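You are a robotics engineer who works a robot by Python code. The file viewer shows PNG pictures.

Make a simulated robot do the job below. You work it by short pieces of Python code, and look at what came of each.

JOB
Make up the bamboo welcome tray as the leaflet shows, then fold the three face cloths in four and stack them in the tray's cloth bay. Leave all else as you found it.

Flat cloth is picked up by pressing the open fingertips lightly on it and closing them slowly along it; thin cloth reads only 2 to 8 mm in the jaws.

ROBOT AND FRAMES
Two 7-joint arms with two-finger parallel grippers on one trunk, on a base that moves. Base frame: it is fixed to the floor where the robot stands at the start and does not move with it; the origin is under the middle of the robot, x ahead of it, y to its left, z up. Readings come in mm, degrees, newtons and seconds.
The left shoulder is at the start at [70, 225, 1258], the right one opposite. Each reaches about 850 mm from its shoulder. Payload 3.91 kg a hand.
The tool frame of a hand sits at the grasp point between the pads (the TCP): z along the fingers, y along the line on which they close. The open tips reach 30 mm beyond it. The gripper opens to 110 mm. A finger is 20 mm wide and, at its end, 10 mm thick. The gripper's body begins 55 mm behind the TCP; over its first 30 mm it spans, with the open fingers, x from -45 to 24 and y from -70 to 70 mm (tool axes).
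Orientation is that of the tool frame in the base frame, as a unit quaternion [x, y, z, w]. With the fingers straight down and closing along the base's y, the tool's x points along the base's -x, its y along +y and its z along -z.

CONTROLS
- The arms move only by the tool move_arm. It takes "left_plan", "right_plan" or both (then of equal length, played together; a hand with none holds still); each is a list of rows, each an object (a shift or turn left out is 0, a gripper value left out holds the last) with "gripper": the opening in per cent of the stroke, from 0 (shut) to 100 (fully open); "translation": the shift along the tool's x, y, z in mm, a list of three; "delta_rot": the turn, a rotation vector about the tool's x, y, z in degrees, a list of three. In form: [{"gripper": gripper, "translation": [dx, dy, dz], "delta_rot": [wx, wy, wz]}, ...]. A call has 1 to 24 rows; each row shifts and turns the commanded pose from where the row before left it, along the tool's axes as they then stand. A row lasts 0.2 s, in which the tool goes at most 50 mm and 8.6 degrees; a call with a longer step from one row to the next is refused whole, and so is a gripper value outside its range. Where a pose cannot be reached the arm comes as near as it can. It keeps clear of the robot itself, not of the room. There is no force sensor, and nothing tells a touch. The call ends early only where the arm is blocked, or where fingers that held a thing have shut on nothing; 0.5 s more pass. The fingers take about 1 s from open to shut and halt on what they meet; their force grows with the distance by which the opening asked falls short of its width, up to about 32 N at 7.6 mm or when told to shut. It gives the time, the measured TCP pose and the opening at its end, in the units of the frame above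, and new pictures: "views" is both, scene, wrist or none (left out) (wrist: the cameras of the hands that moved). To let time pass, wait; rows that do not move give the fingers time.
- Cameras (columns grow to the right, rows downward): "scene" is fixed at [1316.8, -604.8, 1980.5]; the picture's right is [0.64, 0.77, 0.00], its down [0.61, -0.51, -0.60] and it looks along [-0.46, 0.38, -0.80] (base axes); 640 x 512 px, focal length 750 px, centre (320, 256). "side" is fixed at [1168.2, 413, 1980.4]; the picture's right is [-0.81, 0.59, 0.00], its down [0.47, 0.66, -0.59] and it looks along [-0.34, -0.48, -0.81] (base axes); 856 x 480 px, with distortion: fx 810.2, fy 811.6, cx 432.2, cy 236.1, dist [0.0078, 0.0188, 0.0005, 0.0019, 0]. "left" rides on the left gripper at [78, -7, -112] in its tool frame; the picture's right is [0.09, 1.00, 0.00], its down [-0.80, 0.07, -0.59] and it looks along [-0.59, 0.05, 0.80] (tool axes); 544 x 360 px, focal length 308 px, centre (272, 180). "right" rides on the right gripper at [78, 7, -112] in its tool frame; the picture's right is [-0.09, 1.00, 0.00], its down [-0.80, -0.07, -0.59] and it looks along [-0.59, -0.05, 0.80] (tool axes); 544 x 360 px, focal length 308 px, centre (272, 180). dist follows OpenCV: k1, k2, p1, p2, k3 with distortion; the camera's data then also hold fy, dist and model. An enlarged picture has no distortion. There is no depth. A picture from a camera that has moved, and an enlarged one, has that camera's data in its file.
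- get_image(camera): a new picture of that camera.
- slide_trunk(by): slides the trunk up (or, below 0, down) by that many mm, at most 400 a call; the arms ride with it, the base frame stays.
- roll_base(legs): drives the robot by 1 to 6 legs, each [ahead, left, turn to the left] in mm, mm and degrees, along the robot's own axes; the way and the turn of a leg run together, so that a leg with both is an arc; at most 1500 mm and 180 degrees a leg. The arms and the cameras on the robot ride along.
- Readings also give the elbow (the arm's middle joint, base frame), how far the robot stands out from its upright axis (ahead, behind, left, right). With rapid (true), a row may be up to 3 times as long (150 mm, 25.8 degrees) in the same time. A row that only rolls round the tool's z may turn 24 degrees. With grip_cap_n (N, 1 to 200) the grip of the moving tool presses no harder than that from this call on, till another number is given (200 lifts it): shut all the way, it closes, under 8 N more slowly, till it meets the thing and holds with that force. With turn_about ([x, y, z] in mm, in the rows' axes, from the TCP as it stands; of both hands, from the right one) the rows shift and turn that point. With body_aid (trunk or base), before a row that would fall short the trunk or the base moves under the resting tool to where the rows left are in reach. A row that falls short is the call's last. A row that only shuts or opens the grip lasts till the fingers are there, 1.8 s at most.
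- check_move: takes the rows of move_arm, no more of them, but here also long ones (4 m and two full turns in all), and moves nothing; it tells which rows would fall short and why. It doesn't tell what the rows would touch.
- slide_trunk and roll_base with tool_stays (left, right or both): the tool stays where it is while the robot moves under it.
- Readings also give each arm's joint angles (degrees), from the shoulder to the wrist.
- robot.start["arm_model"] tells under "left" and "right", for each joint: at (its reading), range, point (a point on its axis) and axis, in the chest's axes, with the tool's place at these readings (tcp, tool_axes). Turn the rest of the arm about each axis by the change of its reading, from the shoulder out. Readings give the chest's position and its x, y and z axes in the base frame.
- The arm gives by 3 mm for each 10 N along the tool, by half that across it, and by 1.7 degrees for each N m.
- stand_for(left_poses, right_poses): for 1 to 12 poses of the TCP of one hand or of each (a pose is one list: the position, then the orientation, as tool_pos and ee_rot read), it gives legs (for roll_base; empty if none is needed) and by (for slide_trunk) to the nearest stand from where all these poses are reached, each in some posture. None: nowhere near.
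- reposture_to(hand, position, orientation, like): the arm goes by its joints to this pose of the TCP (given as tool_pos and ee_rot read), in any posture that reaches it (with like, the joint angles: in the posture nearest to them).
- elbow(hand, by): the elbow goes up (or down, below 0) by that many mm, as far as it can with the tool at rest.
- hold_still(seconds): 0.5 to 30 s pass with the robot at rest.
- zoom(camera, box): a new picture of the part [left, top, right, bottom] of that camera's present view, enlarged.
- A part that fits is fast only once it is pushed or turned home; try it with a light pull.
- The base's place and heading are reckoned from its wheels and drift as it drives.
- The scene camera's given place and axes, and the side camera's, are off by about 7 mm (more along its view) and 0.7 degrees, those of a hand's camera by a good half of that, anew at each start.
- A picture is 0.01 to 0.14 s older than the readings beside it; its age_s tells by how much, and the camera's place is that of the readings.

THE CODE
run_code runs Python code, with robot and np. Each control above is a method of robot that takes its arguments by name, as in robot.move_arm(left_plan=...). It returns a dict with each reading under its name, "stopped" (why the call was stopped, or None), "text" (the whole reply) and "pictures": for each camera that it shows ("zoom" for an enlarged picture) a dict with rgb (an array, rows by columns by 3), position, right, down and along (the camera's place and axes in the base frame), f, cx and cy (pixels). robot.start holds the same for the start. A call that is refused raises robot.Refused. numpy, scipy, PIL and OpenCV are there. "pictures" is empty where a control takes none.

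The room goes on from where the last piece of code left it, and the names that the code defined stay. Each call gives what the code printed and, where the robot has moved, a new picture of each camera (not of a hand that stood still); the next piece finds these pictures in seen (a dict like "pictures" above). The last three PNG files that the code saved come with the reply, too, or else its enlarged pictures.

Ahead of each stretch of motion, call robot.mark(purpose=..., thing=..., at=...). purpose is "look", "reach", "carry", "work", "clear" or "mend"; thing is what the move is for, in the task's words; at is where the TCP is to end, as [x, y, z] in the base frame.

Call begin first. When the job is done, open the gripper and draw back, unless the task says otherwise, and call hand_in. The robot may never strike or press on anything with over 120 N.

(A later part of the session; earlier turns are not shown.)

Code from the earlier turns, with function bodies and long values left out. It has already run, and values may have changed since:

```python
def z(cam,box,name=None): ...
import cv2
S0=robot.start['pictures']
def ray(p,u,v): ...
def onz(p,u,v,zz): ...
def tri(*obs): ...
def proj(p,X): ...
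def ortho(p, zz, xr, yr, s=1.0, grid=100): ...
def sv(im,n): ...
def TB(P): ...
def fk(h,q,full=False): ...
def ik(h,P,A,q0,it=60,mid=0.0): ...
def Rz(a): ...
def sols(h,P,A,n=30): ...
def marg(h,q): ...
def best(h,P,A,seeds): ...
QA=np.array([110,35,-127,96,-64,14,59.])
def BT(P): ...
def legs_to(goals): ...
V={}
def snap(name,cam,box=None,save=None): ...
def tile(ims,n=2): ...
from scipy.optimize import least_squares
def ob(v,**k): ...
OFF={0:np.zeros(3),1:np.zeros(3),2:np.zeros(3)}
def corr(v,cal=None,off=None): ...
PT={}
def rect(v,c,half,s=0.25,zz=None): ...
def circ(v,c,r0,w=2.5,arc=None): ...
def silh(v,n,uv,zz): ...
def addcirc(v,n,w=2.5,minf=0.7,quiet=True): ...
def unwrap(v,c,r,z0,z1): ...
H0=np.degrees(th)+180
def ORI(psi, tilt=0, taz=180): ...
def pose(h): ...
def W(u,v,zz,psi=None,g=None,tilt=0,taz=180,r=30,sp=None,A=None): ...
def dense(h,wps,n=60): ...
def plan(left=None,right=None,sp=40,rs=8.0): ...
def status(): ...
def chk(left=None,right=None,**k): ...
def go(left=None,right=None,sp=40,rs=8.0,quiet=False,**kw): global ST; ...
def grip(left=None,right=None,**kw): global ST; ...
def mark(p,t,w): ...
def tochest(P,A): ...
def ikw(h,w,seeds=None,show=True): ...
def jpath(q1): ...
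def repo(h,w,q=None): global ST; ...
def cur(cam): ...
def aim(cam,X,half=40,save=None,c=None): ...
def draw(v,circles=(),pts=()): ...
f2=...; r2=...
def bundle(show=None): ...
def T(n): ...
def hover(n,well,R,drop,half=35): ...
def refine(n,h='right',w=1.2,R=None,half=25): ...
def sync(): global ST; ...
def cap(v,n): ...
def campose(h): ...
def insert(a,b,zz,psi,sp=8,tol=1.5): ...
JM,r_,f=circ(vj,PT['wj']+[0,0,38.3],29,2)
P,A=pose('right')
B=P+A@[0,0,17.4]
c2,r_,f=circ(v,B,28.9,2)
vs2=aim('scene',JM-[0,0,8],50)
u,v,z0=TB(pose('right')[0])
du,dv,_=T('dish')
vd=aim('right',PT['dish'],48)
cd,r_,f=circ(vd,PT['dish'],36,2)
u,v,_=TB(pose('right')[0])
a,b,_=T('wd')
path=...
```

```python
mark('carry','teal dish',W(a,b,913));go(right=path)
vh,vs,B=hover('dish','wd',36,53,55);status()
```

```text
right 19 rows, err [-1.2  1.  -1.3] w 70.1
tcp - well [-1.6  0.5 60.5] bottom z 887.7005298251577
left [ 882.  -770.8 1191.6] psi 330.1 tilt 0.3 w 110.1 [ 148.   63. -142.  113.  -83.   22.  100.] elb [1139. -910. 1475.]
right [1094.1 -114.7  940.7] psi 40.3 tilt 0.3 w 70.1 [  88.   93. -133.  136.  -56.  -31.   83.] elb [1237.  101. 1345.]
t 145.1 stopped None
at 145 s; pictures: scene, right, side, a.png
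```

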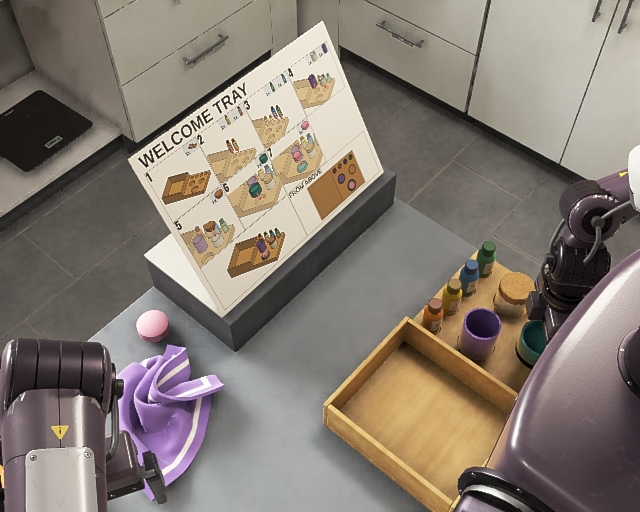

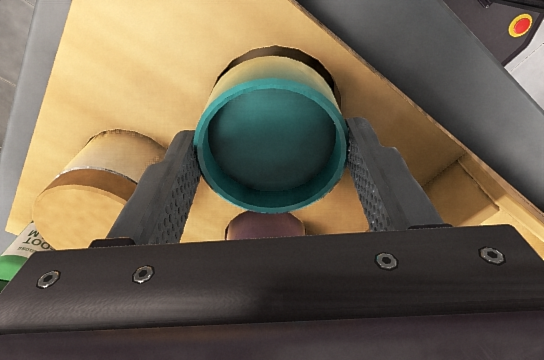

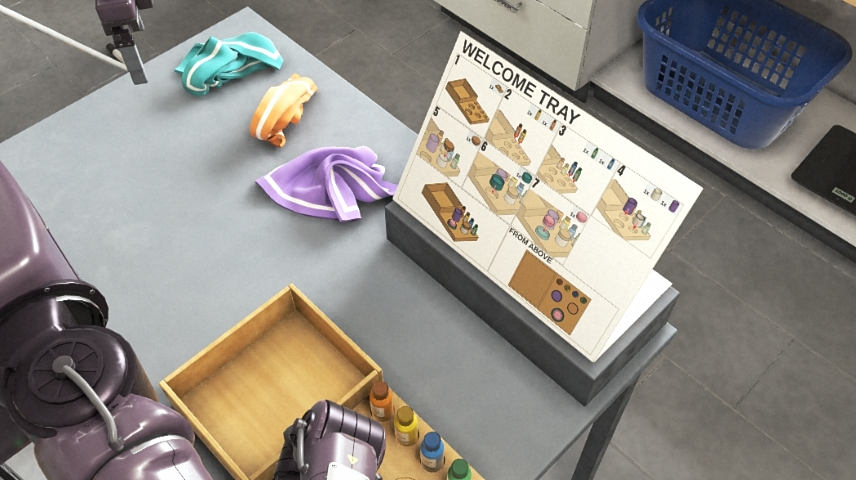

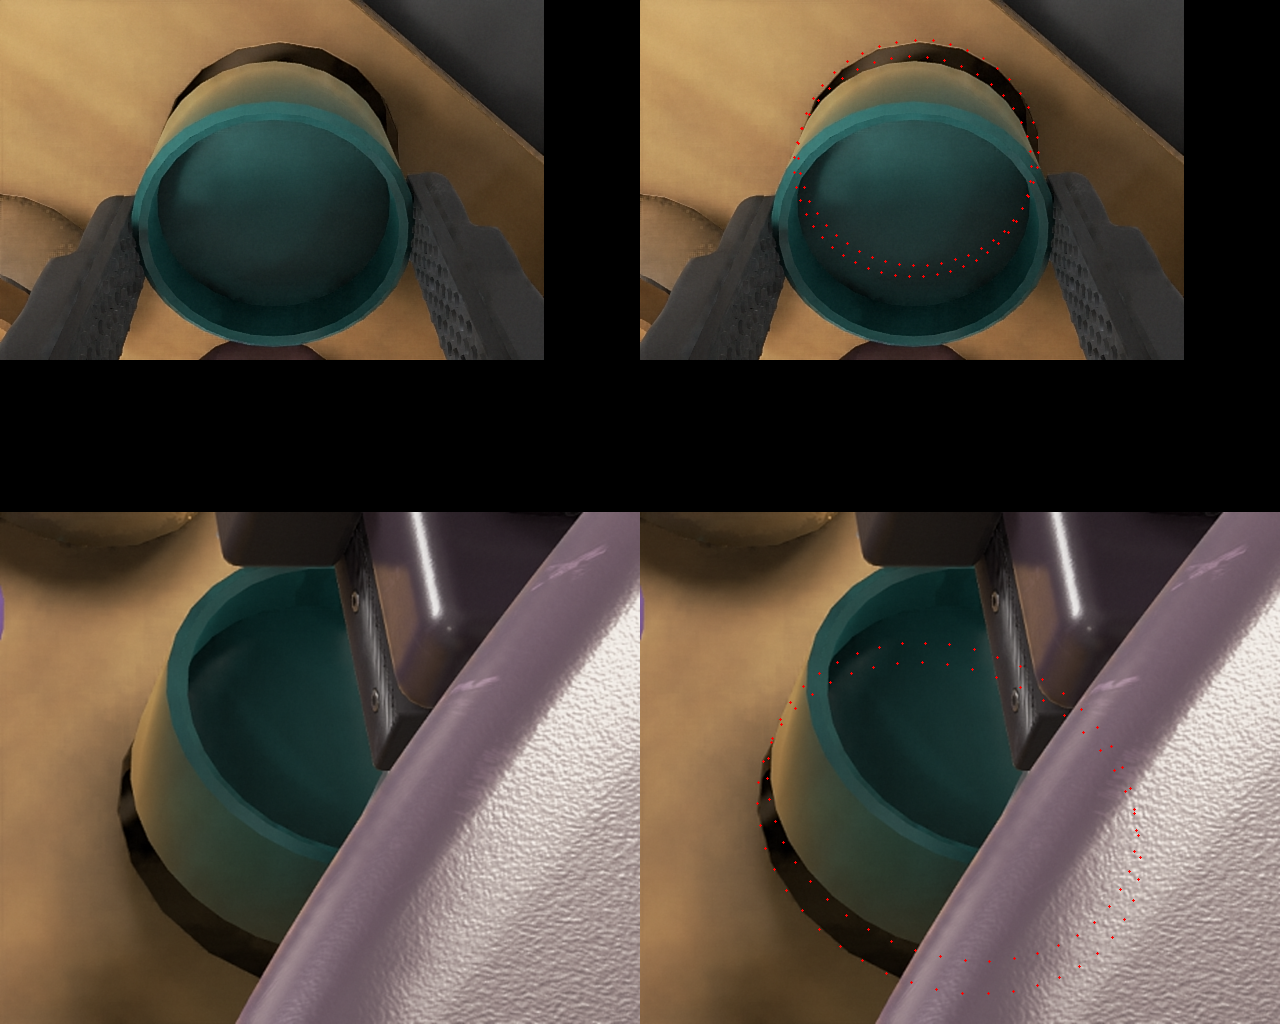

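```python
insert(a-0.2,b-0.6,913,40,sp=7)
mark('clear','teal dish',W(a,b,970));grip(right=90)
vd=aim('right',PT['wd']+[0,0,14],50);DM,r_,f=circ(vd,PT['wd']+[0,0,14.5],36,2);print('dish rim',TB(DM),r_,f,circ(vd,DM,31.5,2))
vs=aim('scene',BT([556,-495,865]),50)
sv(tile([draw(vd,[(DM,r_)]),V[vs]['p']['rgb'],V['l3f']['p']['rgb'],S0['right']['rgb']]),'a')
```

```text
right 6 rows, err [-0.6  0.4  0.1] w 70.1
right width 90.1 None
dish rim [1095.1 -116.1  894.7] 35.787652375646175 0.8111111111111111 (array([1099.9,   50.8,  894.7]), np.float64(31.77829602583388), 0.9777777777777777)
at 148 s; pictures: scene, right, side, a.png
```

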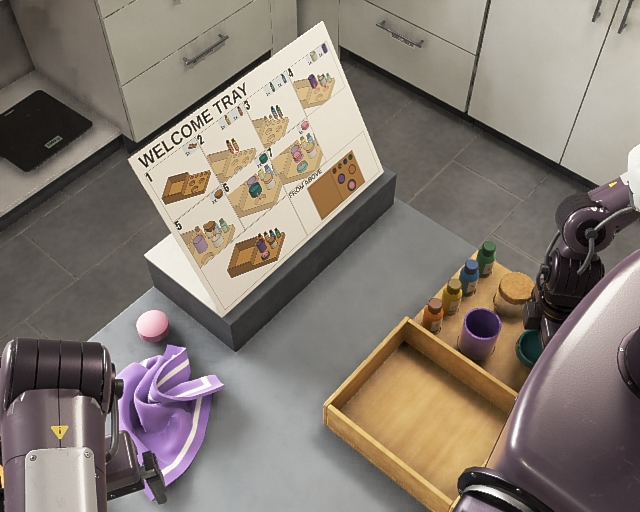

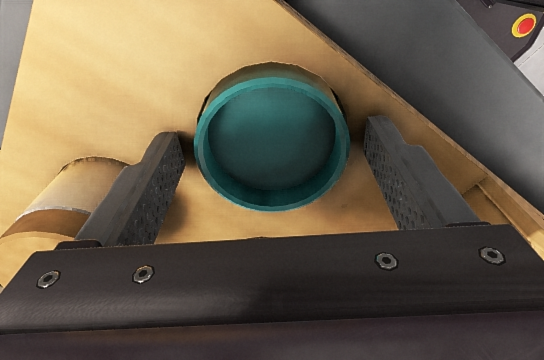

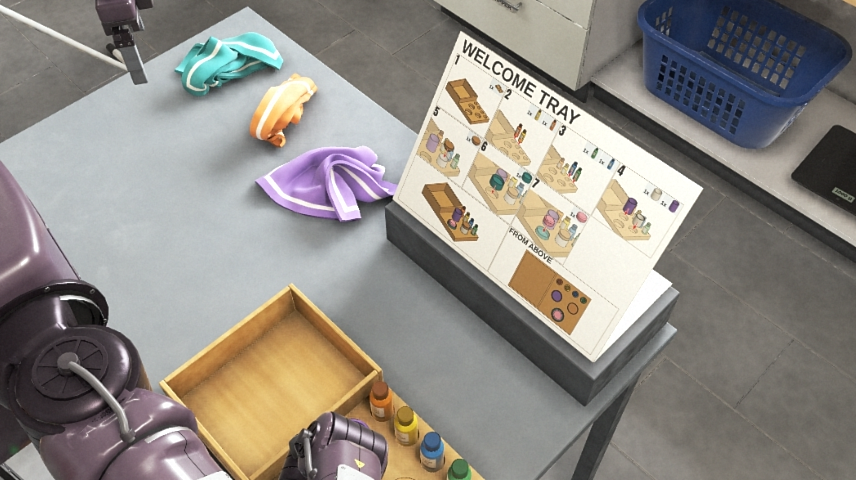

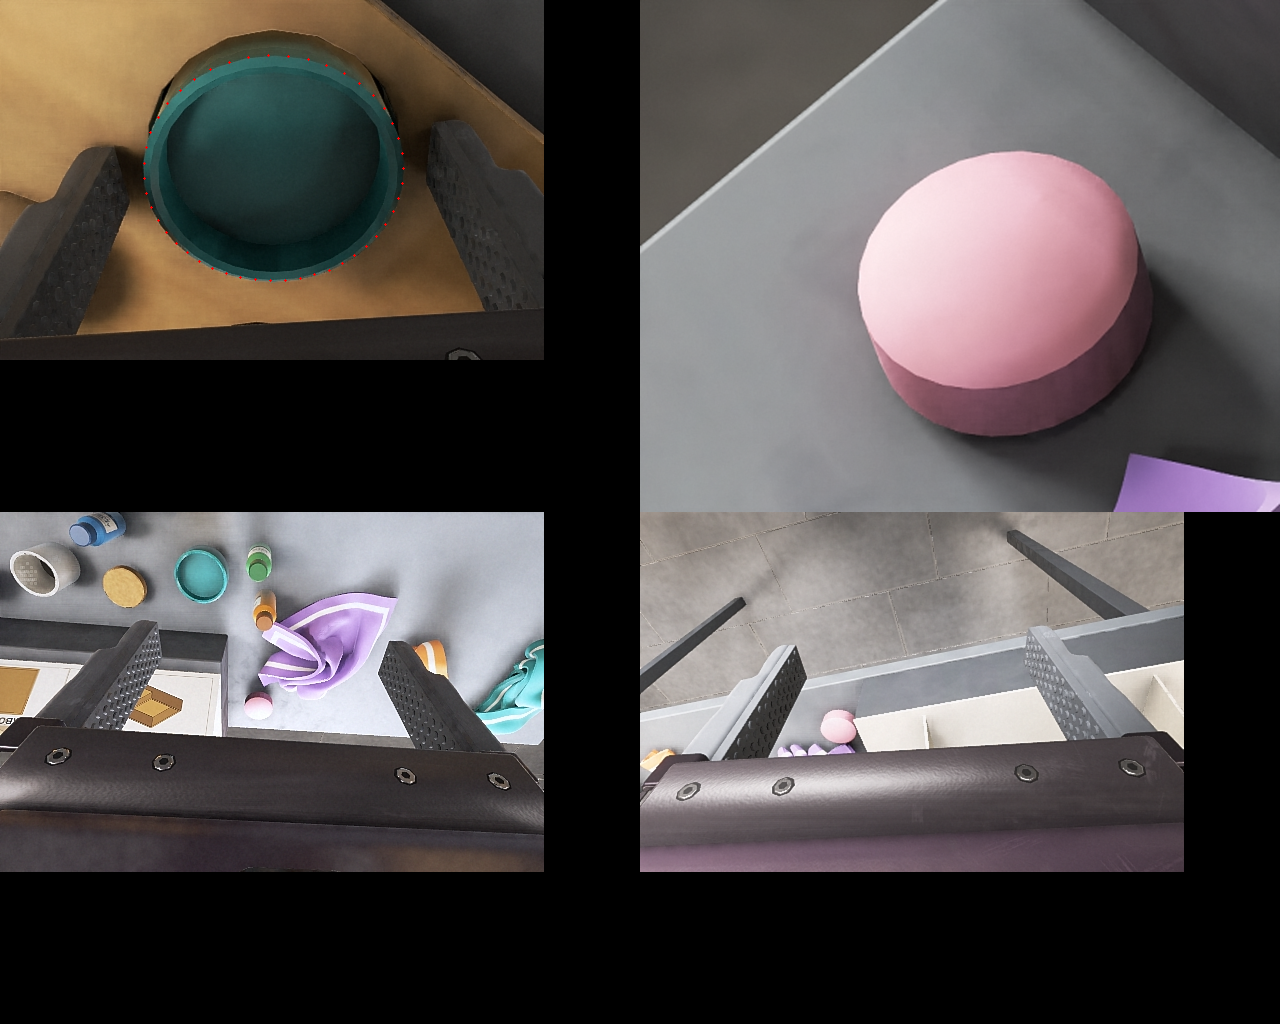

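```python
p=corr(V[vs])
for nm,pts in (('top',[(219,287),(378,152),(497,240),(340,388),(290,380),(470,180)]),('bottom',[(250,390),(360,436),(470,385),(513,300),(300,426)])):
    for zz in ((866,870,874) if nm=='top' else (850,852)):
        E=np.array([onz(p,*q,zz)[:2] for q in pts]);s=least_squares(lambda x:np.linalg.norm(E-x[:2],axis=1)-x[2],[*E.mean(0),28]);print(nm,zz,TB(s.x[:2]),s.x[2])
print(TB(onz(corr(V['l3f']),258,196,870)))
for n,o in {'leaf TL':((128,158),(461,31)),'leaf BL':((220,315),(392,201))}.items(): print(n,TB(tri((corr(V['sc0']),*o[0]),(corr(V['sd0']),*o[1]))[0]))
print('table edges',[TB(onz(corr(V['sd0']),*q,850)) for q in [(247,7),(0,143),(0,247),(183,478)]])
def ikat(h,w,U,Vv,cz,seeds=None):
    C=Rz(H0);P=C.T@(w['P']-BT([U-2,Vv,cz]));A=C.T@w['A']
    q=best(h,P,A,seeds or [QA,QA+[0,0,0,0,0,0,80],QA-[0,0,0,0,0,0,160]])
    if q is None: return None
    pts=fk(h,q,True)[2];return q.round(),round(marg(h,q)),TB(C@pts[3]+BT([U-2,Vv,cz])).round(),TB(C@pts[5]+BT([U-2,Vv,cz])).round()
for U in (1200,1180,1160):
    print(U,ikat('right',W(560,-495,892,270,tilt=12,taz=90),U,-700,1357),ikat('right',W(560,-520,960,270,tilt=12,taz=90),U,-700,1357))
    for psi in (90,180,220): print('   ',psi,ikat('right',W(1095,-116,926,psi,tilt=12,taz=psi-180),U,-700,1357),ikat('right',W(1095,-116,1000,psi,tilt=12,taz=psi-180),U,-700,1357))
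```

```text
top 866 [ 563.7 -492.5] 27.091206457126546
top 870 [ 566.1 -493.6] 26.993123419250125
top 874 [ 568.5 -494.8] 26.895040381377875
bottom 850 [ 563.3 -493.2] 27.727544930729366
bottom 852 [ 564.5 -493.8] 27.678068008133618
[ 567.9 -492.7  870. ]
leaf TL [ 536.6 -432.1 1205.1]
leaf BL [ 684.2 -433.1  941.2]
table edges [array([  496. , -1109.8,   850. ]), array([ 1073.2, -1110.7,   850. ]), array([1188.6, -885.5,  850. ]), array([1196.6, -327.5,  850. ])]
1200 (array([ 50.,   4., -21.,  29., -31., -78., 131.]), 27, array([ 889., -464., 1182.]), array([ 560., -534., 1078.])) (array([ 49.,   2., -13.,  41., -42., -92., 139.]), 23, array([ 892., -472., 1177.]), array([ 560., -559., 1146.]))
    90 (array([  68.,  116., -118.,   93.,  -47.,   18.,  -23.]), 29, array([1244., -199., 1393.]), array([1095.,  -77., 1112.])) (array([  60.,  125., -102.,  101.,  -56.,   21.,  -24.]), 22, array([1269., -219., 1432.]), array([1095.,  -77., 1186.]))
    180 (array([  55.,  111., -107.,  100.,  -51.,    2., -102.]), 33, array([1208., -189., 1404.]), array([1055., -116., 1112.])) (array([  49.,  121.,  -92.,  108.,  -59.,    6., -102.]), 25, array([1236., -208., 1447.]), array([1055., -116., 1186.]))
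    220 (array([  40.,  112., -100.,  107.,  -39.,   -6., -136.]), 35, array([1196., -191., 1429.]), array([1065., -142., 1112.])) (array([  45.,  124.,  -93.,  114.,  -51.,   -3., -138.]), 23, array([1240., -216., 1465.]), array([1065., -141., 1186.]))
1180 (array([ 44.,   5., -18.,  40., -35., -83., 134.]), 28, array([ 891., -455., 1155.]), array([ 560., -534., 1078.])) (array([ 43.,   1.,  -9.,  50., -45., -96., 141.]), 19, array([ 891., -472., 1154.]), array([ 560., -559., 1146.]))
    90 (array([  69.,  119., -120.,   93.,  -47.,   18.,  -26.]), 27, array([1237., -205., 1394.]), array([1095.,  -77., 1112.])) (array([  60.,  127., -104.,  101.,  -55.,   21.,  -26.]), 20, array([1259., -225., 1435.]), array([1095.,  -77., 1186.]))
    180 (array([  52.,  113., -108.,  101.,  -48.,    2., -103.]), 34, array([1194., -192., 1414.]), array([1055., -116., 1112.])) (array([  49.,  123.,  -95.,  109.,  -57.,    6., -104.]), 24, array([1226., -215., 1453.]), array([1055., -116., 1186.]))
    220 (array([  35.,  114., -100.,  108.,  -35.,   -5., -136.]), 33, array([1175., -194., 1440.]), array([1065., -142., 1112.])) (array([  41.,  126.,  -94.,  115.,  -46.,   -2., -139.]), 21, array([1221., -223., 1478.]), array([1065., -141., 1186.]))
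1160 (array([ 38.,   6., -15.,  49., -38., -87., 136.]), 28, array([ 893., -450., 1134.]), array([ 560., -534., 1078.])) (array([  37.,    1.,   -7.,   59.,  -43., -100.,  138.]), 15, array([ 894., -475., 1132.]), array([ 560., -559., 1146.]))
    90 (array([  70.,  121., -121.,   93.,  -47.,   18.,  -29.]), 26, array([1229., -211., 1395.]), array([1095.,  -77., 1112.])) (array([  61.,  129., -106.,  101.,  -55.,   22.,  -29.]), 18, array([1249., -232., 1438.]), array([1095.,  -77., 1186.]))
    180 (array([  49.,  114., -109.,  102.,  -44.,    3., -103.]), 33, array([1178., -195., 1423.]), array([1055., -116., 1112.])) (array([  50.,  126.,  -98.,  109.,  -55.,    6., -106.]), 21, array([1216., -221., 1459.]), array([1055., -116., 1186.]))
    220 (array([  29.,  115., -100.,  109.,  -29.,   -4., -136.]), 32, array([1148., -195., 1450.]), array([1065., -141., 1112.])) (array([  34.,  128.,  -95.,  117.,  -39.,   -0., -139.]), 19, array([1190., -228., 1497.]), array([1065., -141., 1186.]))
at 148 s; pictures: none, as the robot has not moved
```

```python
SOAP=BT([563.5,-493,866])
a,b,_=TB(pose('right')[0])
path=[W(a,b,972,42,g=90,r=15,sp=25),W(1055,-125,1012,65,g=84,r=30),W(880,-226,1050,165,g=80)]
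chk(right=path)
mark('reach','pink soap',W(563,-493,888));go(right=path)
snap('tray2','scene',[400,220,600,400],'a')
L=legs_to([(1195,-720,-180)]);print(L)
ST=robot.roll_base(legs=L);print(ST['text']);print(TB(ST['robot x, y, heading'][:2]));status()
STAND=3;OFF[3]=np.zeros(3)
```

```text
19 rows: every row is in reach
right 19 rows, err [ 0.9 -0.4 -0.3] w 81.1
[[105.1, 294.6, 0.2]]
t: 155.5
left_tool_pos: [930.2, -936.8, 1190.9]
left_ee_rot: [0.983, -0.182, 0.0, -0.001]
left_width: 110.1
left_joint angles: [148.1, 63.3, -141.6, 113.4, -83.6, 21.8, 100.7]
left_elbow: [1207.0, -1034.0, 1474.0]
right_tool_pos: [845.0, -398.2, 1050.2]
right_ee_rot: [0.055, 0.998, 0.002, -0.002]
right_width: 81.1
right_joint angles: [105.0, 46.8, -116.7, 114.7, -71.5, 2.4, -9.2]
right_elbow: [949.0, -144.0, 1406.0]
trunk travel left (down, up): [-853.0, 87.0]
robot x, y, heading: [1297.3, -528.7, -171.6]
stands out: [520.0, 260.0, 570.0, 500.0]
chest position: [1288.4, -530.7, 1358.0]
chest axes: [[-0.9889, -0.1486, -0.004], [0.1486, -0.9889, -0.0012], [-0.0038, -0.0018, 1.0]]
[1202.4 -718.8]
left [  777.8 -1066.7  1190.9] psi 330.3 tilt 0.1 w 110.1 [ 148.   63. -142.  113.  -84.   22.  101.] elb [ 1037. -1205.  1474.]
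right [ 775.  -521.4 1050.2] psi 165.0 tilt 0.3 w 81.1 [ 105.   47. -117.  115.  -72.    2.   -9.] elb [ 916. -286. 1406.]
t 155.5 stopped None
at 156 s; pictures: scene, right, left, side, a.png
```

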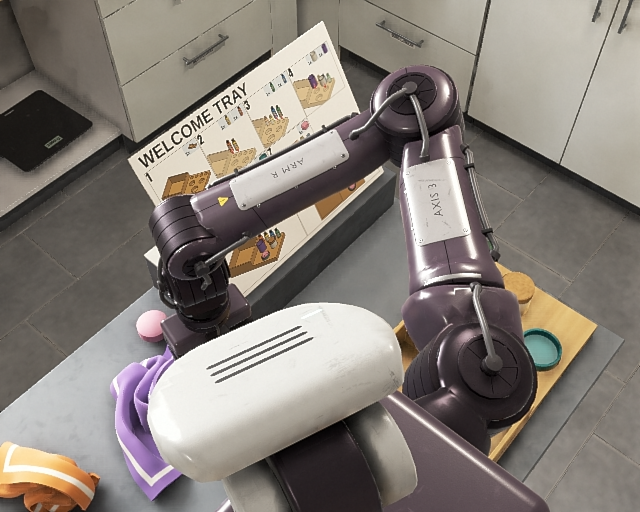

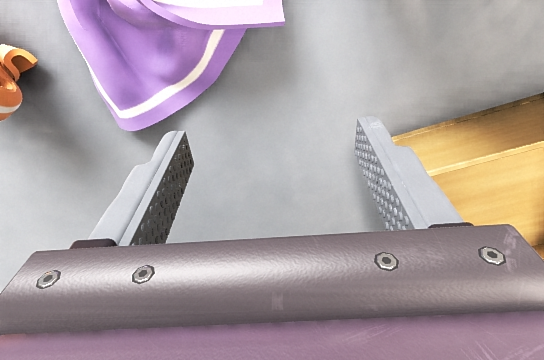

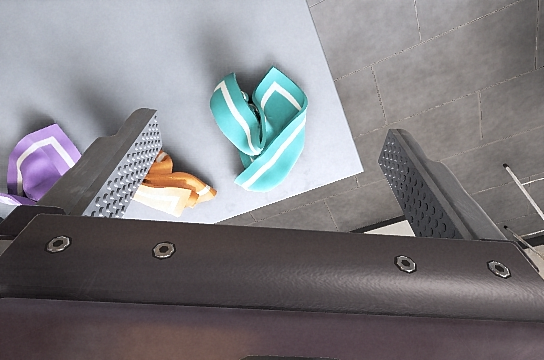

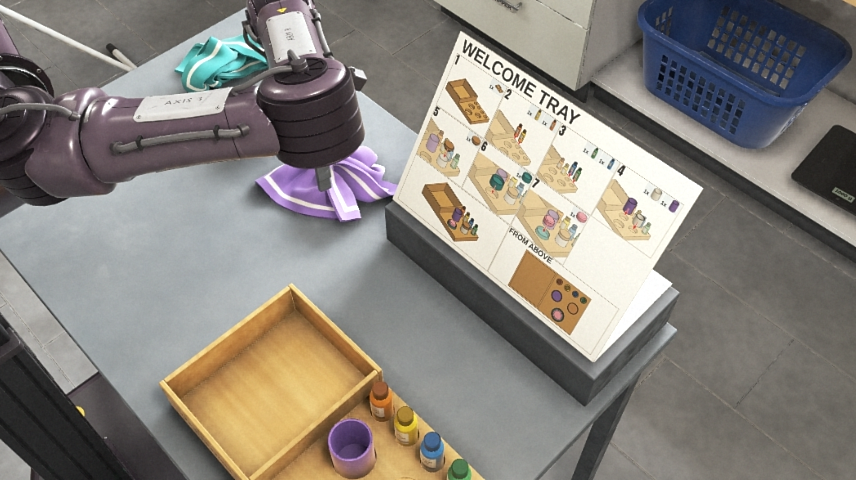

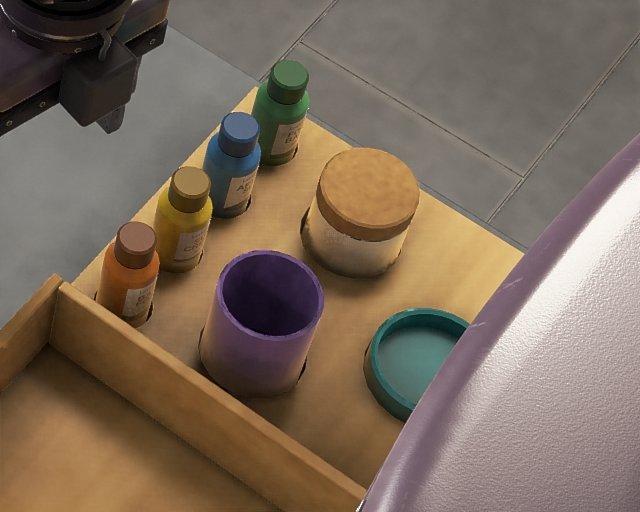

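```python
snap('l4f','left');snap('r4f','right')
print('table corner',TB(onz(corr(V['l4f']),363,172,850)))
path=[W(660,-570,1020,235,tilt=6,taz=90,r=60),W(566,-535,960,270,tilt=12,taz=90,g=76)]
chk(right=path+[W(563.5,-493,889,270,tilt=12,taz=90)])
go(right=path);status()
```

```text
table corner [  495.2 -1112.3   850. ]
17 rows: right hand would fall short: row 17 (row 17: joint 3 at its end (1 is at the shoulder); short by 11.0 mm and 0.0 degrees; another posture of the arm reaches the last pose; with body_aid the robot looks for a place from which the rows are in reach)
right 15 rows, err [0.3 0.4 0.4] w 78.1
left [  778.1 -1066.1  1191.2] psi 330.2 tilt 0.0 w 110.1 [ 148.   63. -142.  114.  -84.   22.  101.] elb [ 1038. -1205.  1474.]
right [ 566.3 -534.6  960.4] psi 269.9 tilt 12.1 w 78.1 [  88.    0. -136.   36.  -66.   25. -137.] elb [ 830. -504. 1331.]
t 159.7 stopped None
at 160 s; pictures: scene, right, side
```

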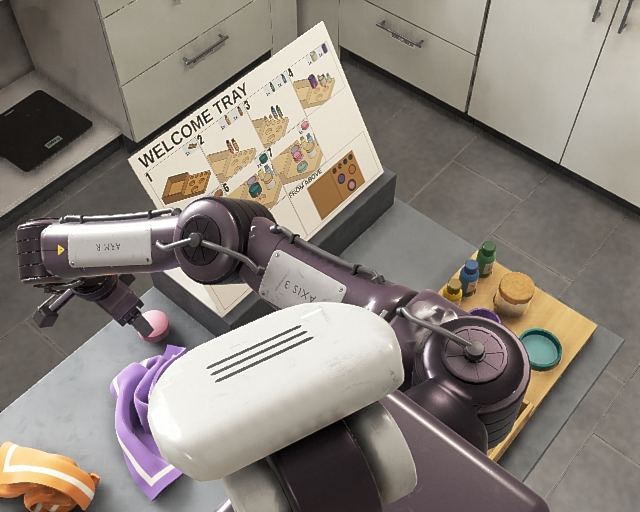

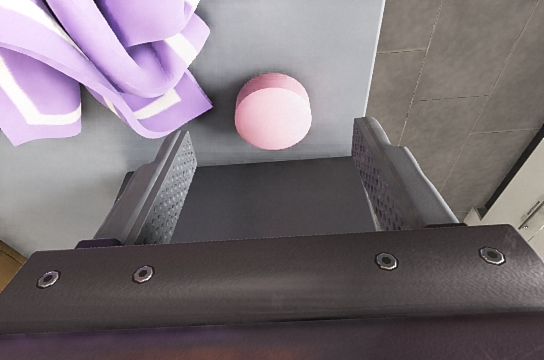

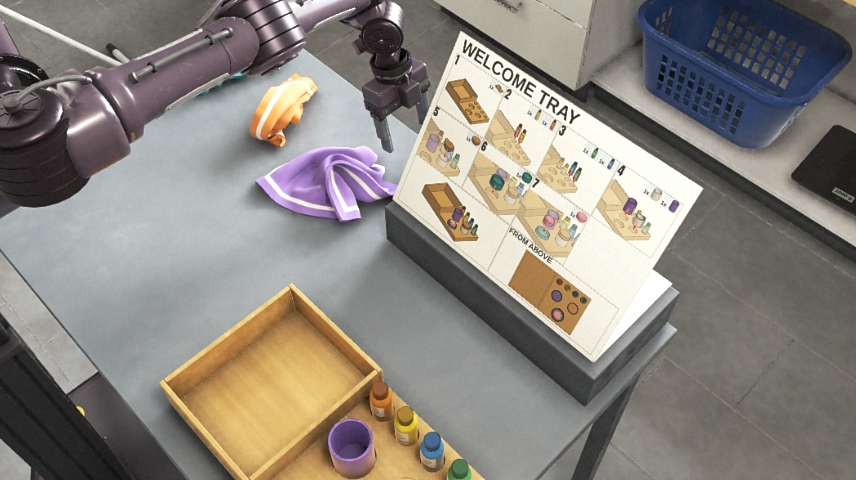

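```python
vso=aim('right',SOAP+BT([20,0,0]),55);
c,r_,f=circ(vso,SOAP,27,3);print(TB(c),r_,f)
sv(draw(vso,[(c,r_),(c-[0,0,16],27.7)]),'a')
pr=corr(dict(p=seen['right'],cam='right',stand=3))
print(TB(tri((pr,213,106),(corr(V[vs]),491,453))[0]),tri((pr,213,106),(corr(V[vs]),491,453))[1])
print(TB(onz(pr,196,167,850)),TB(onz(pr,352,157,850)),TB(onz(pr,383,10,850)),TB(onz(pr,368,110,850)))
```

```text
[ 567.1 -490.8  866. ] 27.637000583259795 0.8888888888888888
[ 609.5 -501.8  857.4] 0.5585388671522304
[ 641.4 -434.9  850. ] [ 501.2 -433.1  850. ] [ 496.1 -554.1  850. ] [ 494.4 -482.5  850. ]
at 160 s; pictures: a.png
```

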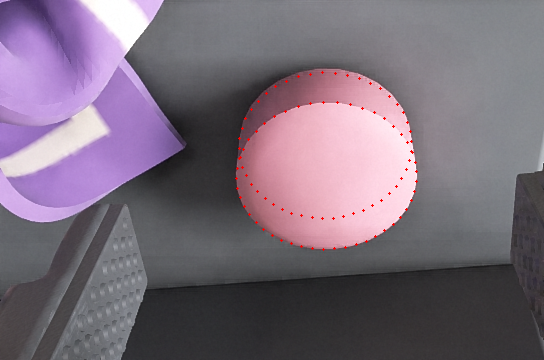

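```python
c,r_,f=circ(vso,BT([567,-493.5,870]),27,2);print(TB(c),r_,f);SOAP=c
su,sv_,_=TB(c)
ST=robot.slide_trunk(by=-35);status()
path=[W(su,sv_-9,915,270,tilt=12,taz=90,g=69,r=10),W(su,sv_-5.5,891.8,270,tilt=12,taz=90,g=69,sp=10)]
r=chk(right=path,sp=15)
if 'every row' in r['text']:
    go(right=path,sp=15);status()
    grip(right=0,grip_cap_n=12)
    v=aim('right',SOAP,50,save='a')
```

```text
[ 567.  -493.9  870. ] 27.02804497028681 0.9111111111111111
left [  778.3 -1066.1  1156.3] psi 330.2 tilt 0.1 w 110.1 [ 148.   63. -142.  114.  -84.   22.  101.] elb [ 1038. -1205.  1439.]
right [ 566.3 -534.8  925.6] psi 269.9 tilt 12.0 w 78.1 [  87.    0. -135.   36.  -66.   25. -138.] elb [ 830. -505. 1294.]
t 160.8 stopped None
6 rows: every row is in reach
right 6 rows, err [ 0.1  0.7 -0.2] w 69.0
left [  777.9 -1066.   1156.1] psi 330.2 tilt 0.0 w 110.1 [ 148.   63. -142.  114.  -84.   22.  101.] elb [ 1038. -1205.  1439.]
right [ 567.1 -498.6  891.6] psi 269.9 tilt 12.0 w 69.0 [  82.    2. -134.   30.  -65.   22. -143.] elb [ 835. -495. 1266.]
t 163.2 stopped None
right width 53.1 None
at 166 s; pictures: scene, right, left, side, a.png
```

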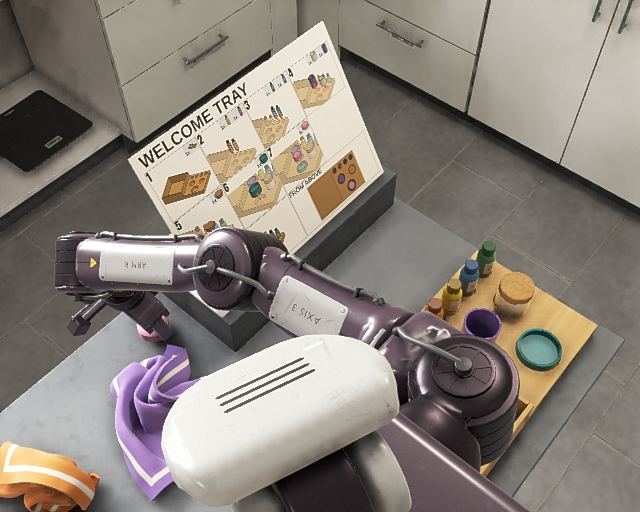

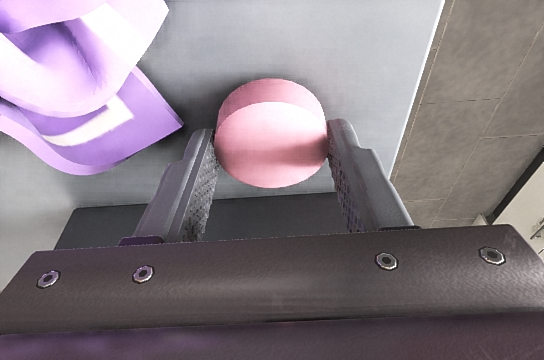

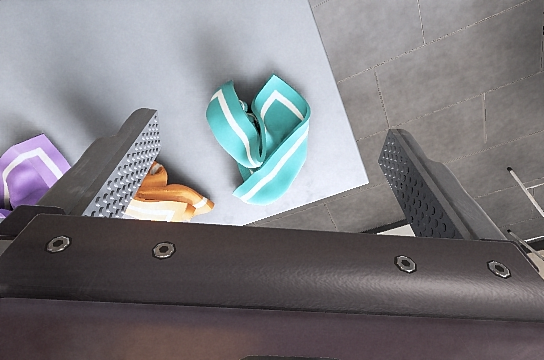

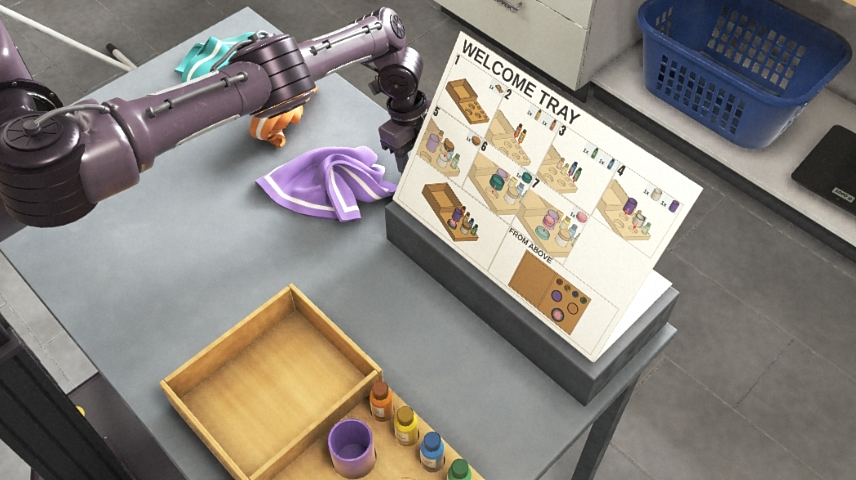

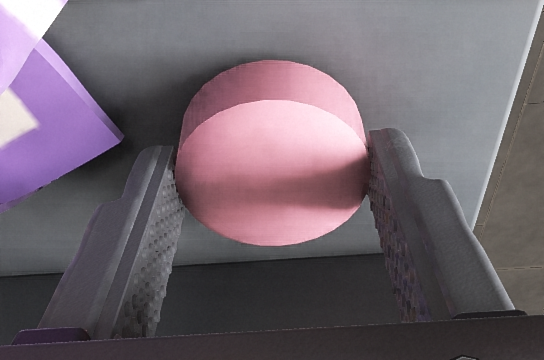

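```python
P,A=pose('right');SO=A.T@(SOAP-P);SN=A.T@np.array([0,0,1.])
def WS(u,v,zz,psi,**k): # place the soap's top-edge centre here
    A_=ORI(psi,12,psi-180);w=W(u,v,zz,A=A_,**k);w['P']=w['P']-A_@SO;return w
a,b,_=TB(DM)
path=[WS(570,-525,955,268,r=30,sp=30),WS(800,-510,985,245,r=100),WS(1050,-280,985,210,r=60),WS(a,b,975,200,r=20),WS(a,b,935,200,sp=15)]
r=chk(right=path)
assert 'every row' in r['text']
mark('carry','pink soap',WS(a,b,904,200));go(right=path);status()
P,A=pose('right');v=aim('right',DM+[0,0,15],60)
c1,r1,f1=circ(v,P+A@SO,27,2);c2,r2,f2=circ(v,DM,31.7,3)
print(TB(c1-(P+A@SO)),r1,f1,TB(c2-DM),r2,f2)
vs=aim('scene',DM+[0,0,15],60)
sv(tile([draw(v,[(c1,r1),(DM,36),(DM,31.7)]),draw(vs,[(DM,36)])]),'a')
```

```text
25 rows: right hand would fall short: row 10, 11, 12, 13, 14, 15, 16, 17 (row 10: joint 3, 5 at its end (1 is at the shoulder); short by 37.0 mm and 3.0 degrees; another posture of the arm reaches the last pose; with body_aid the robot looks for a place from which the rows are in reach)
Traceback (most recent call last):
  File "code59", line 8, in <module>
    assert 'every row' in r['text']
           ^^^^^^^^^^^^^^^^^^^^^^^^
AssertionError
at 166 s; pictures: scene, side
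```

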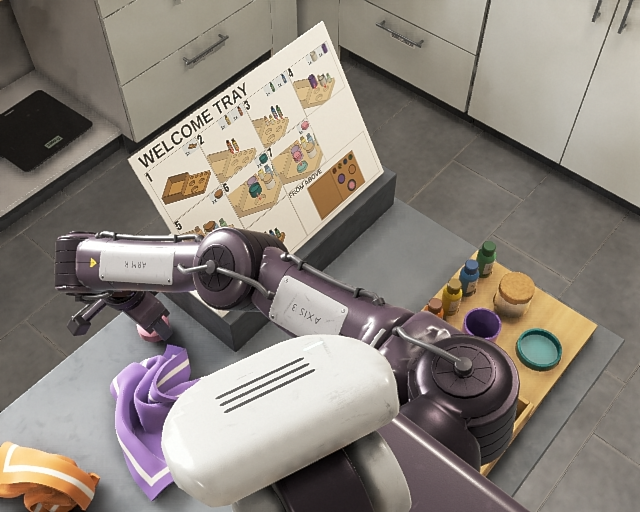

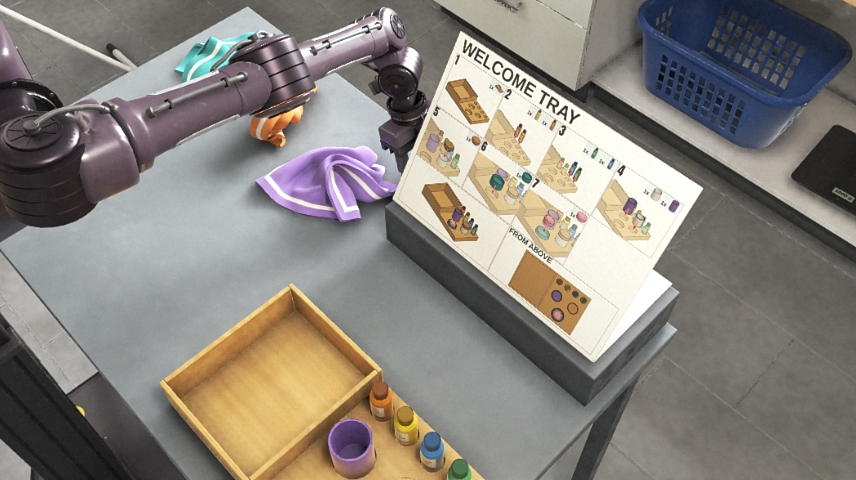

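```python
mark('carry','pink soap',WS(a,b,904,200))
ST=robot.slide_trunk(by=90);status()
path=[WS(700,-530,975,245,r=100),WS(1030,-270,978,195,r=60),WS(a,b,972,190,r=20),WS(a,b,935,190,sp=15)]
r=chk(right=path)
assert 'every row' in r['text']
go(right=path);status()
P,A=pose('right');v=aim('right',DM+[0,0,15],60)
c1,r1,f1=circ(v,P+A@SO,27,2);c2,r2,f2=circ(v,DM,31.7,3)
print(TB(c1-(P+A@SO)),r1,f1,TB(c2-DM),r2,f2)
vs=aim('scene',DM+[0,0,15],60)
sv(tile([draw(v,[(c1,r1),(DM,36),(DM,31.7)]),draw(vs,[(DM,36)])]),'a')
```

```text
left [  777.4 -1067.   1245. ] psi 330.3 tilt 0.1 w 110.1 [ 148.   64. -142.  114.  -84.   22.  101.] elb [ 1038. -1206.  1528.]
right [ 566.1 -499.4  981. ] psi 270.3 tilt 12.0 w 53.1 [  81.    2. -133.   29.  -65.   22. -144.] elb [ 835. -496. 1354.]
t 167.3 stopped None
21 rows: every row is in reach
right 21 rows, err [ 2.8  2.2 -1.8] w 53.1
left [  778.4 -1064.1  1246.6] psi 330.2 tilt 0.1 w 110.1 [ 147.   63. -142.  113.  -83.   22.  101.] elb [ 1035. -1204.  1530.]
right [1093.4 -114.6  955. ] psi 190.2 tilt 11.9 w 53.1 [  80.  111. -126.   93.  -55.   -5. -119.] elb [1225. -208. 1419.]
t 172.0 stopped None
[0.7 0.  0. ] 27.015065973866808 0.9 [0.8 1.4 0. ] 32.86528773674471 0.45555555555555555
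at 172 s; pictures: scene, right, left, side, a.png
```

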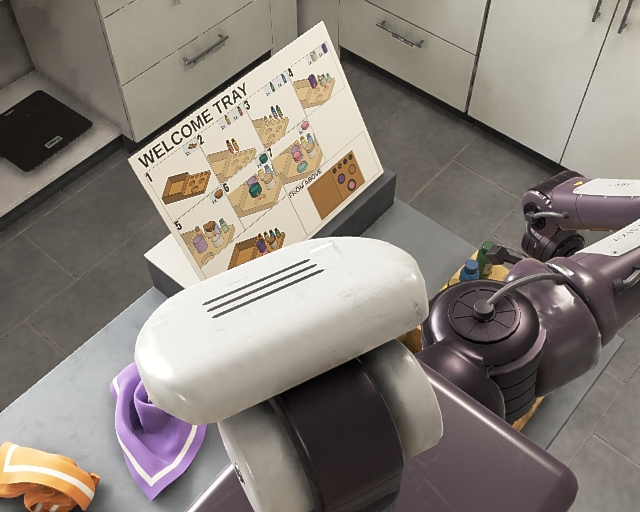

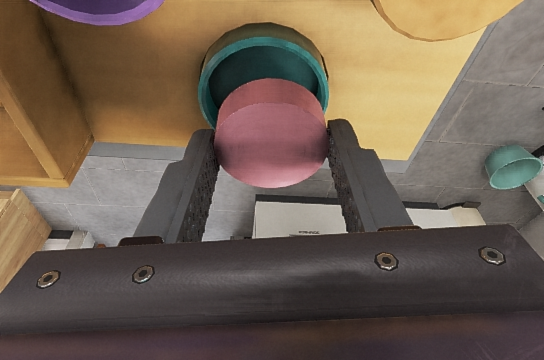

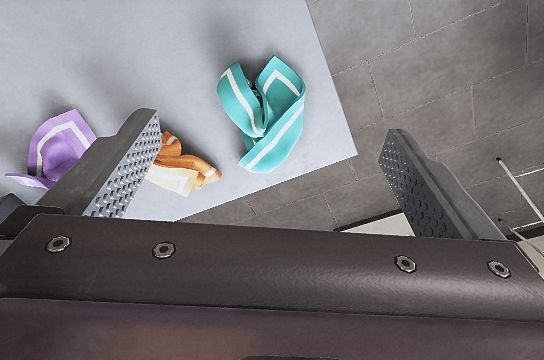

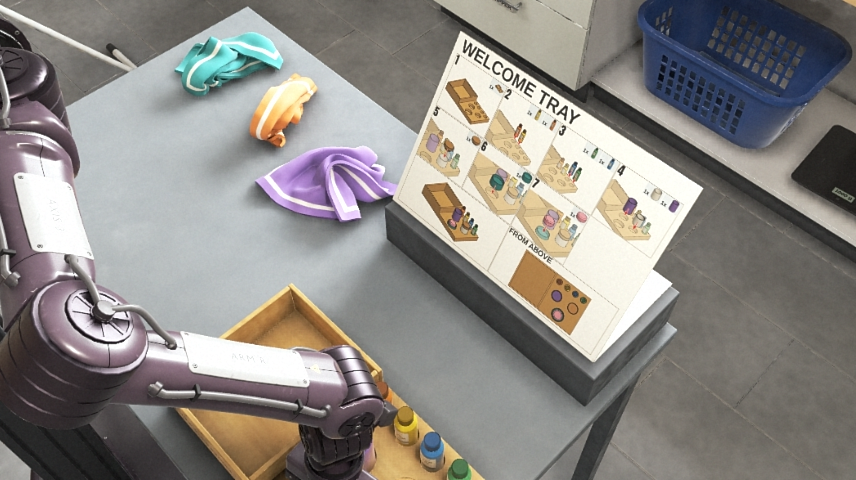

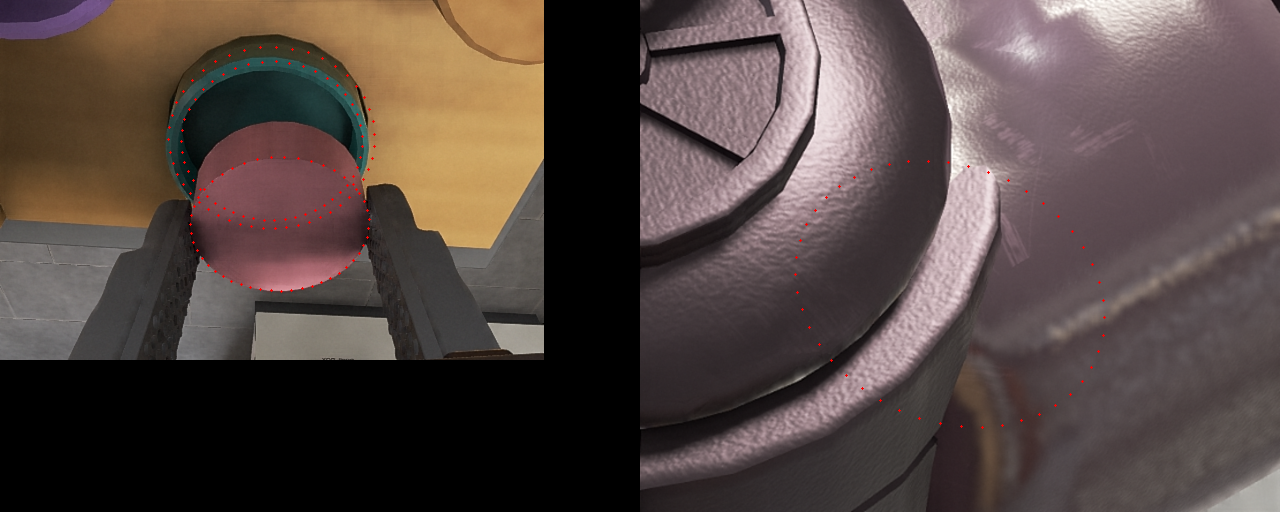

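```python
c2,r2,f2=circ(v,DM+BT([3.5,-1,0]),31.7,1.5,arc=(110,290));print(TB(c2-DM),r2,f2)
c3,r3,f3=circ(v,DM+BT([3.5,-1,0]),36,1.5,arc=(110,290));print(TB(c3-DM),r3,f3)
D3=(c2+c3)/2;a,b,_=TB(D3);SO=A.T@(c1-P)
assert np.linalg.norm(c2-c3)<1.5
go(right=[WS(a,b,927,190,r=3,sp=5),WS(a,b,905.5,190)],sp=7)
print(TB(pose('right')[0]+pose('right')[1]@SO))
v=aim('right',D3+[0,0,10],60);im1=V[v]['p']['rgb']
mark('clear','pink soap',WS(a,b,980,190));grip(right=72)
v=aim('right',D3+[0,0,10],60);c1,r1,f1=circ(v,np.r_[D3[:2],902],27,3);print(TB(c1-D3),r1,f1)
sv(tile([im1,V[v]['p']['rgb']]),'a')
```

```text
[ 2.9 -1.4  0. ] 31.78325533894263 0.9833333333333333
[ 3.  -1.4  0. ] 35.96074218648649 0.9666666666666667
right 6 rows, err [-2.5 -3.2  0. ] w 53.1
[1095.6 -120.8  905.5]
right width 72.2 None
[-2.5 -0.8  7.3] 27.08423257617829 0.8555555555555555
at 176 s; pictures: scene, right, side, a.png
```

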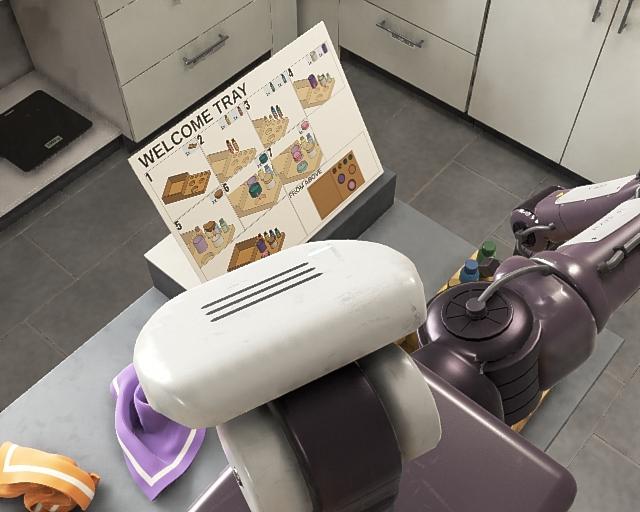

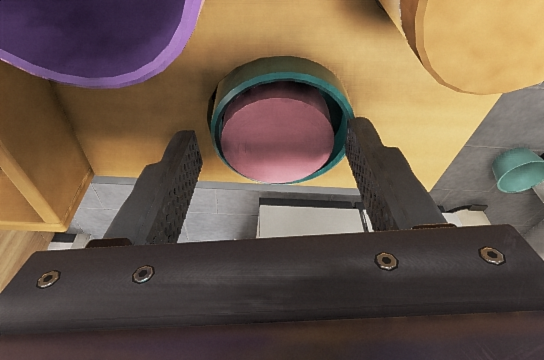

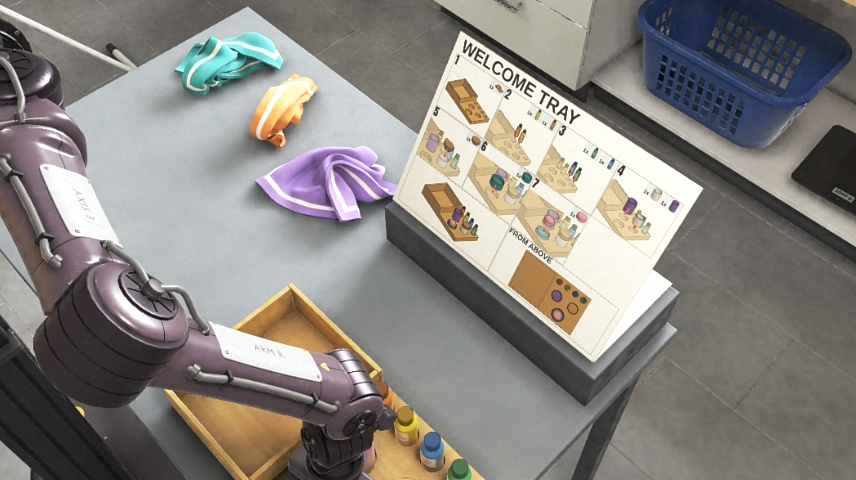

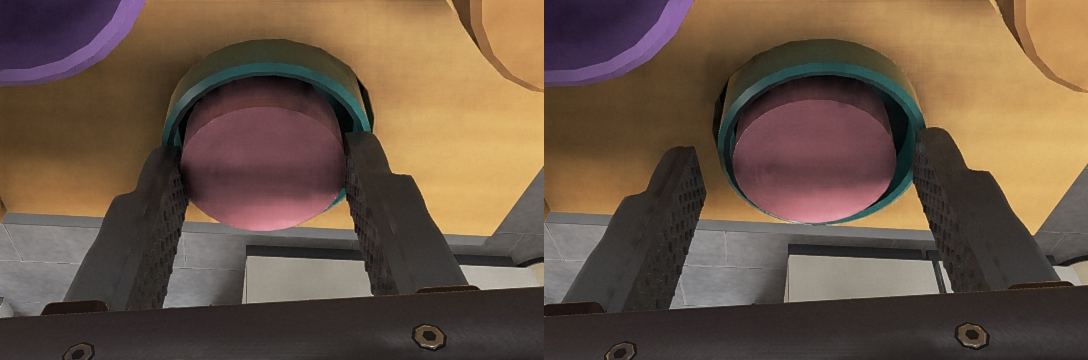

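```python
u,v,_=TB(pose('right')[0])
rp=[W(u,v,1000,185,tilt=8,taz=5,r=25,sp=30),W(980,-330,1060,105,r=80,g=80),W(850,-540,1110,20,g=80)]
u,v,zz=TB(pose('left')[0])
lp=[W(u,v,zz,-30),W(810,-950,1180,-25,r=80,g=90),W(850,-830,1120,-15,g=80)]
chk(left=lp,right=rp)
mark('reach','purple face cloth',rp[-1]);go(left=lp,right=rp);status()
```

```text
24 rows: every row is in reach
left 24 rows, err [ 0.1 -1.1  0. ] w 81.9
right 24 rows, err [ 2.3 -0.4  0.4] w 78.2
left [ 850.1 -831.1 1120. ] psi 344.6 tilt 0.3 w 81.9 [ 115.   32. -122.  129.  -63.    5.  167.] elb [  884. -1085.  1515.]
right [ 852.3 -540.4 1110.4] psi 20.1 tilt 0.4 w 78.2 [ 103.   50. -113.  131.  -74.   -2.  148.] elb [ 927. -274. 1453.]
t 181.6 stopped None
at 182 s; pictures: scene, right, left, side
```

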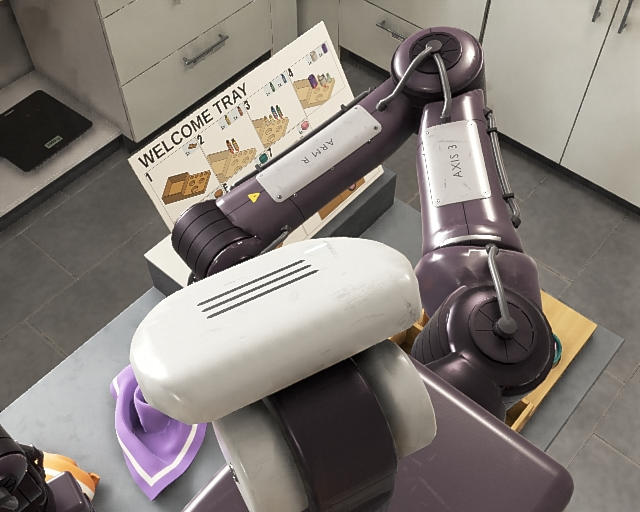

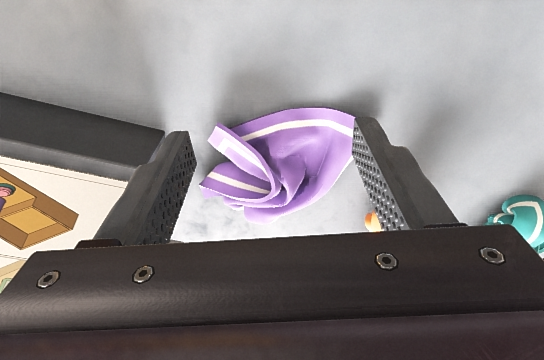

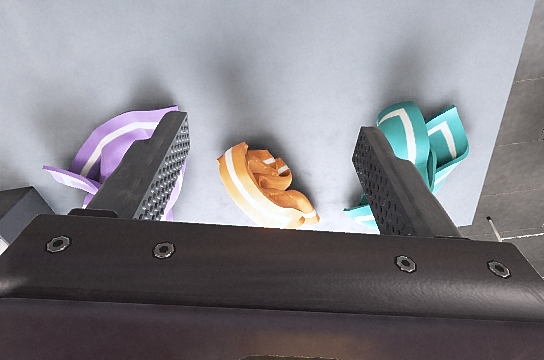

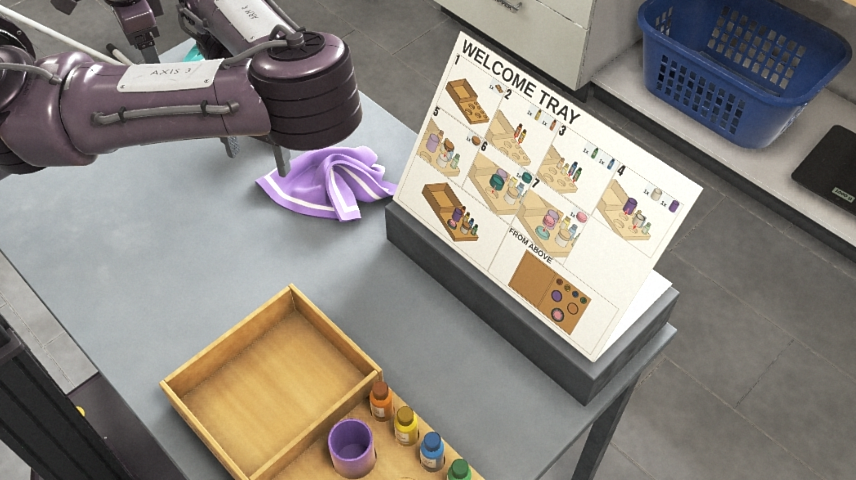

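```python
C0=BT([700,-590,870])
va=aim('right',C0,110);vb=aim('side',C0,120)
sv(cv2.resize(V[va]['p']['rgb'],None,fx=1.7,fy=1.7,interpolation=cv2.INTER_CUBIC),'a');sv(V[vb]['p']['rgb'],'b')
sv(cv2.resize(S0['scene']['rgb'][330:510,95:240],None,fx=5,fy=5,interpolation=cv2.INTER_CUBIC),'c')
```

```text
at 182 s; pictures: a.png, b.png, c.png
```

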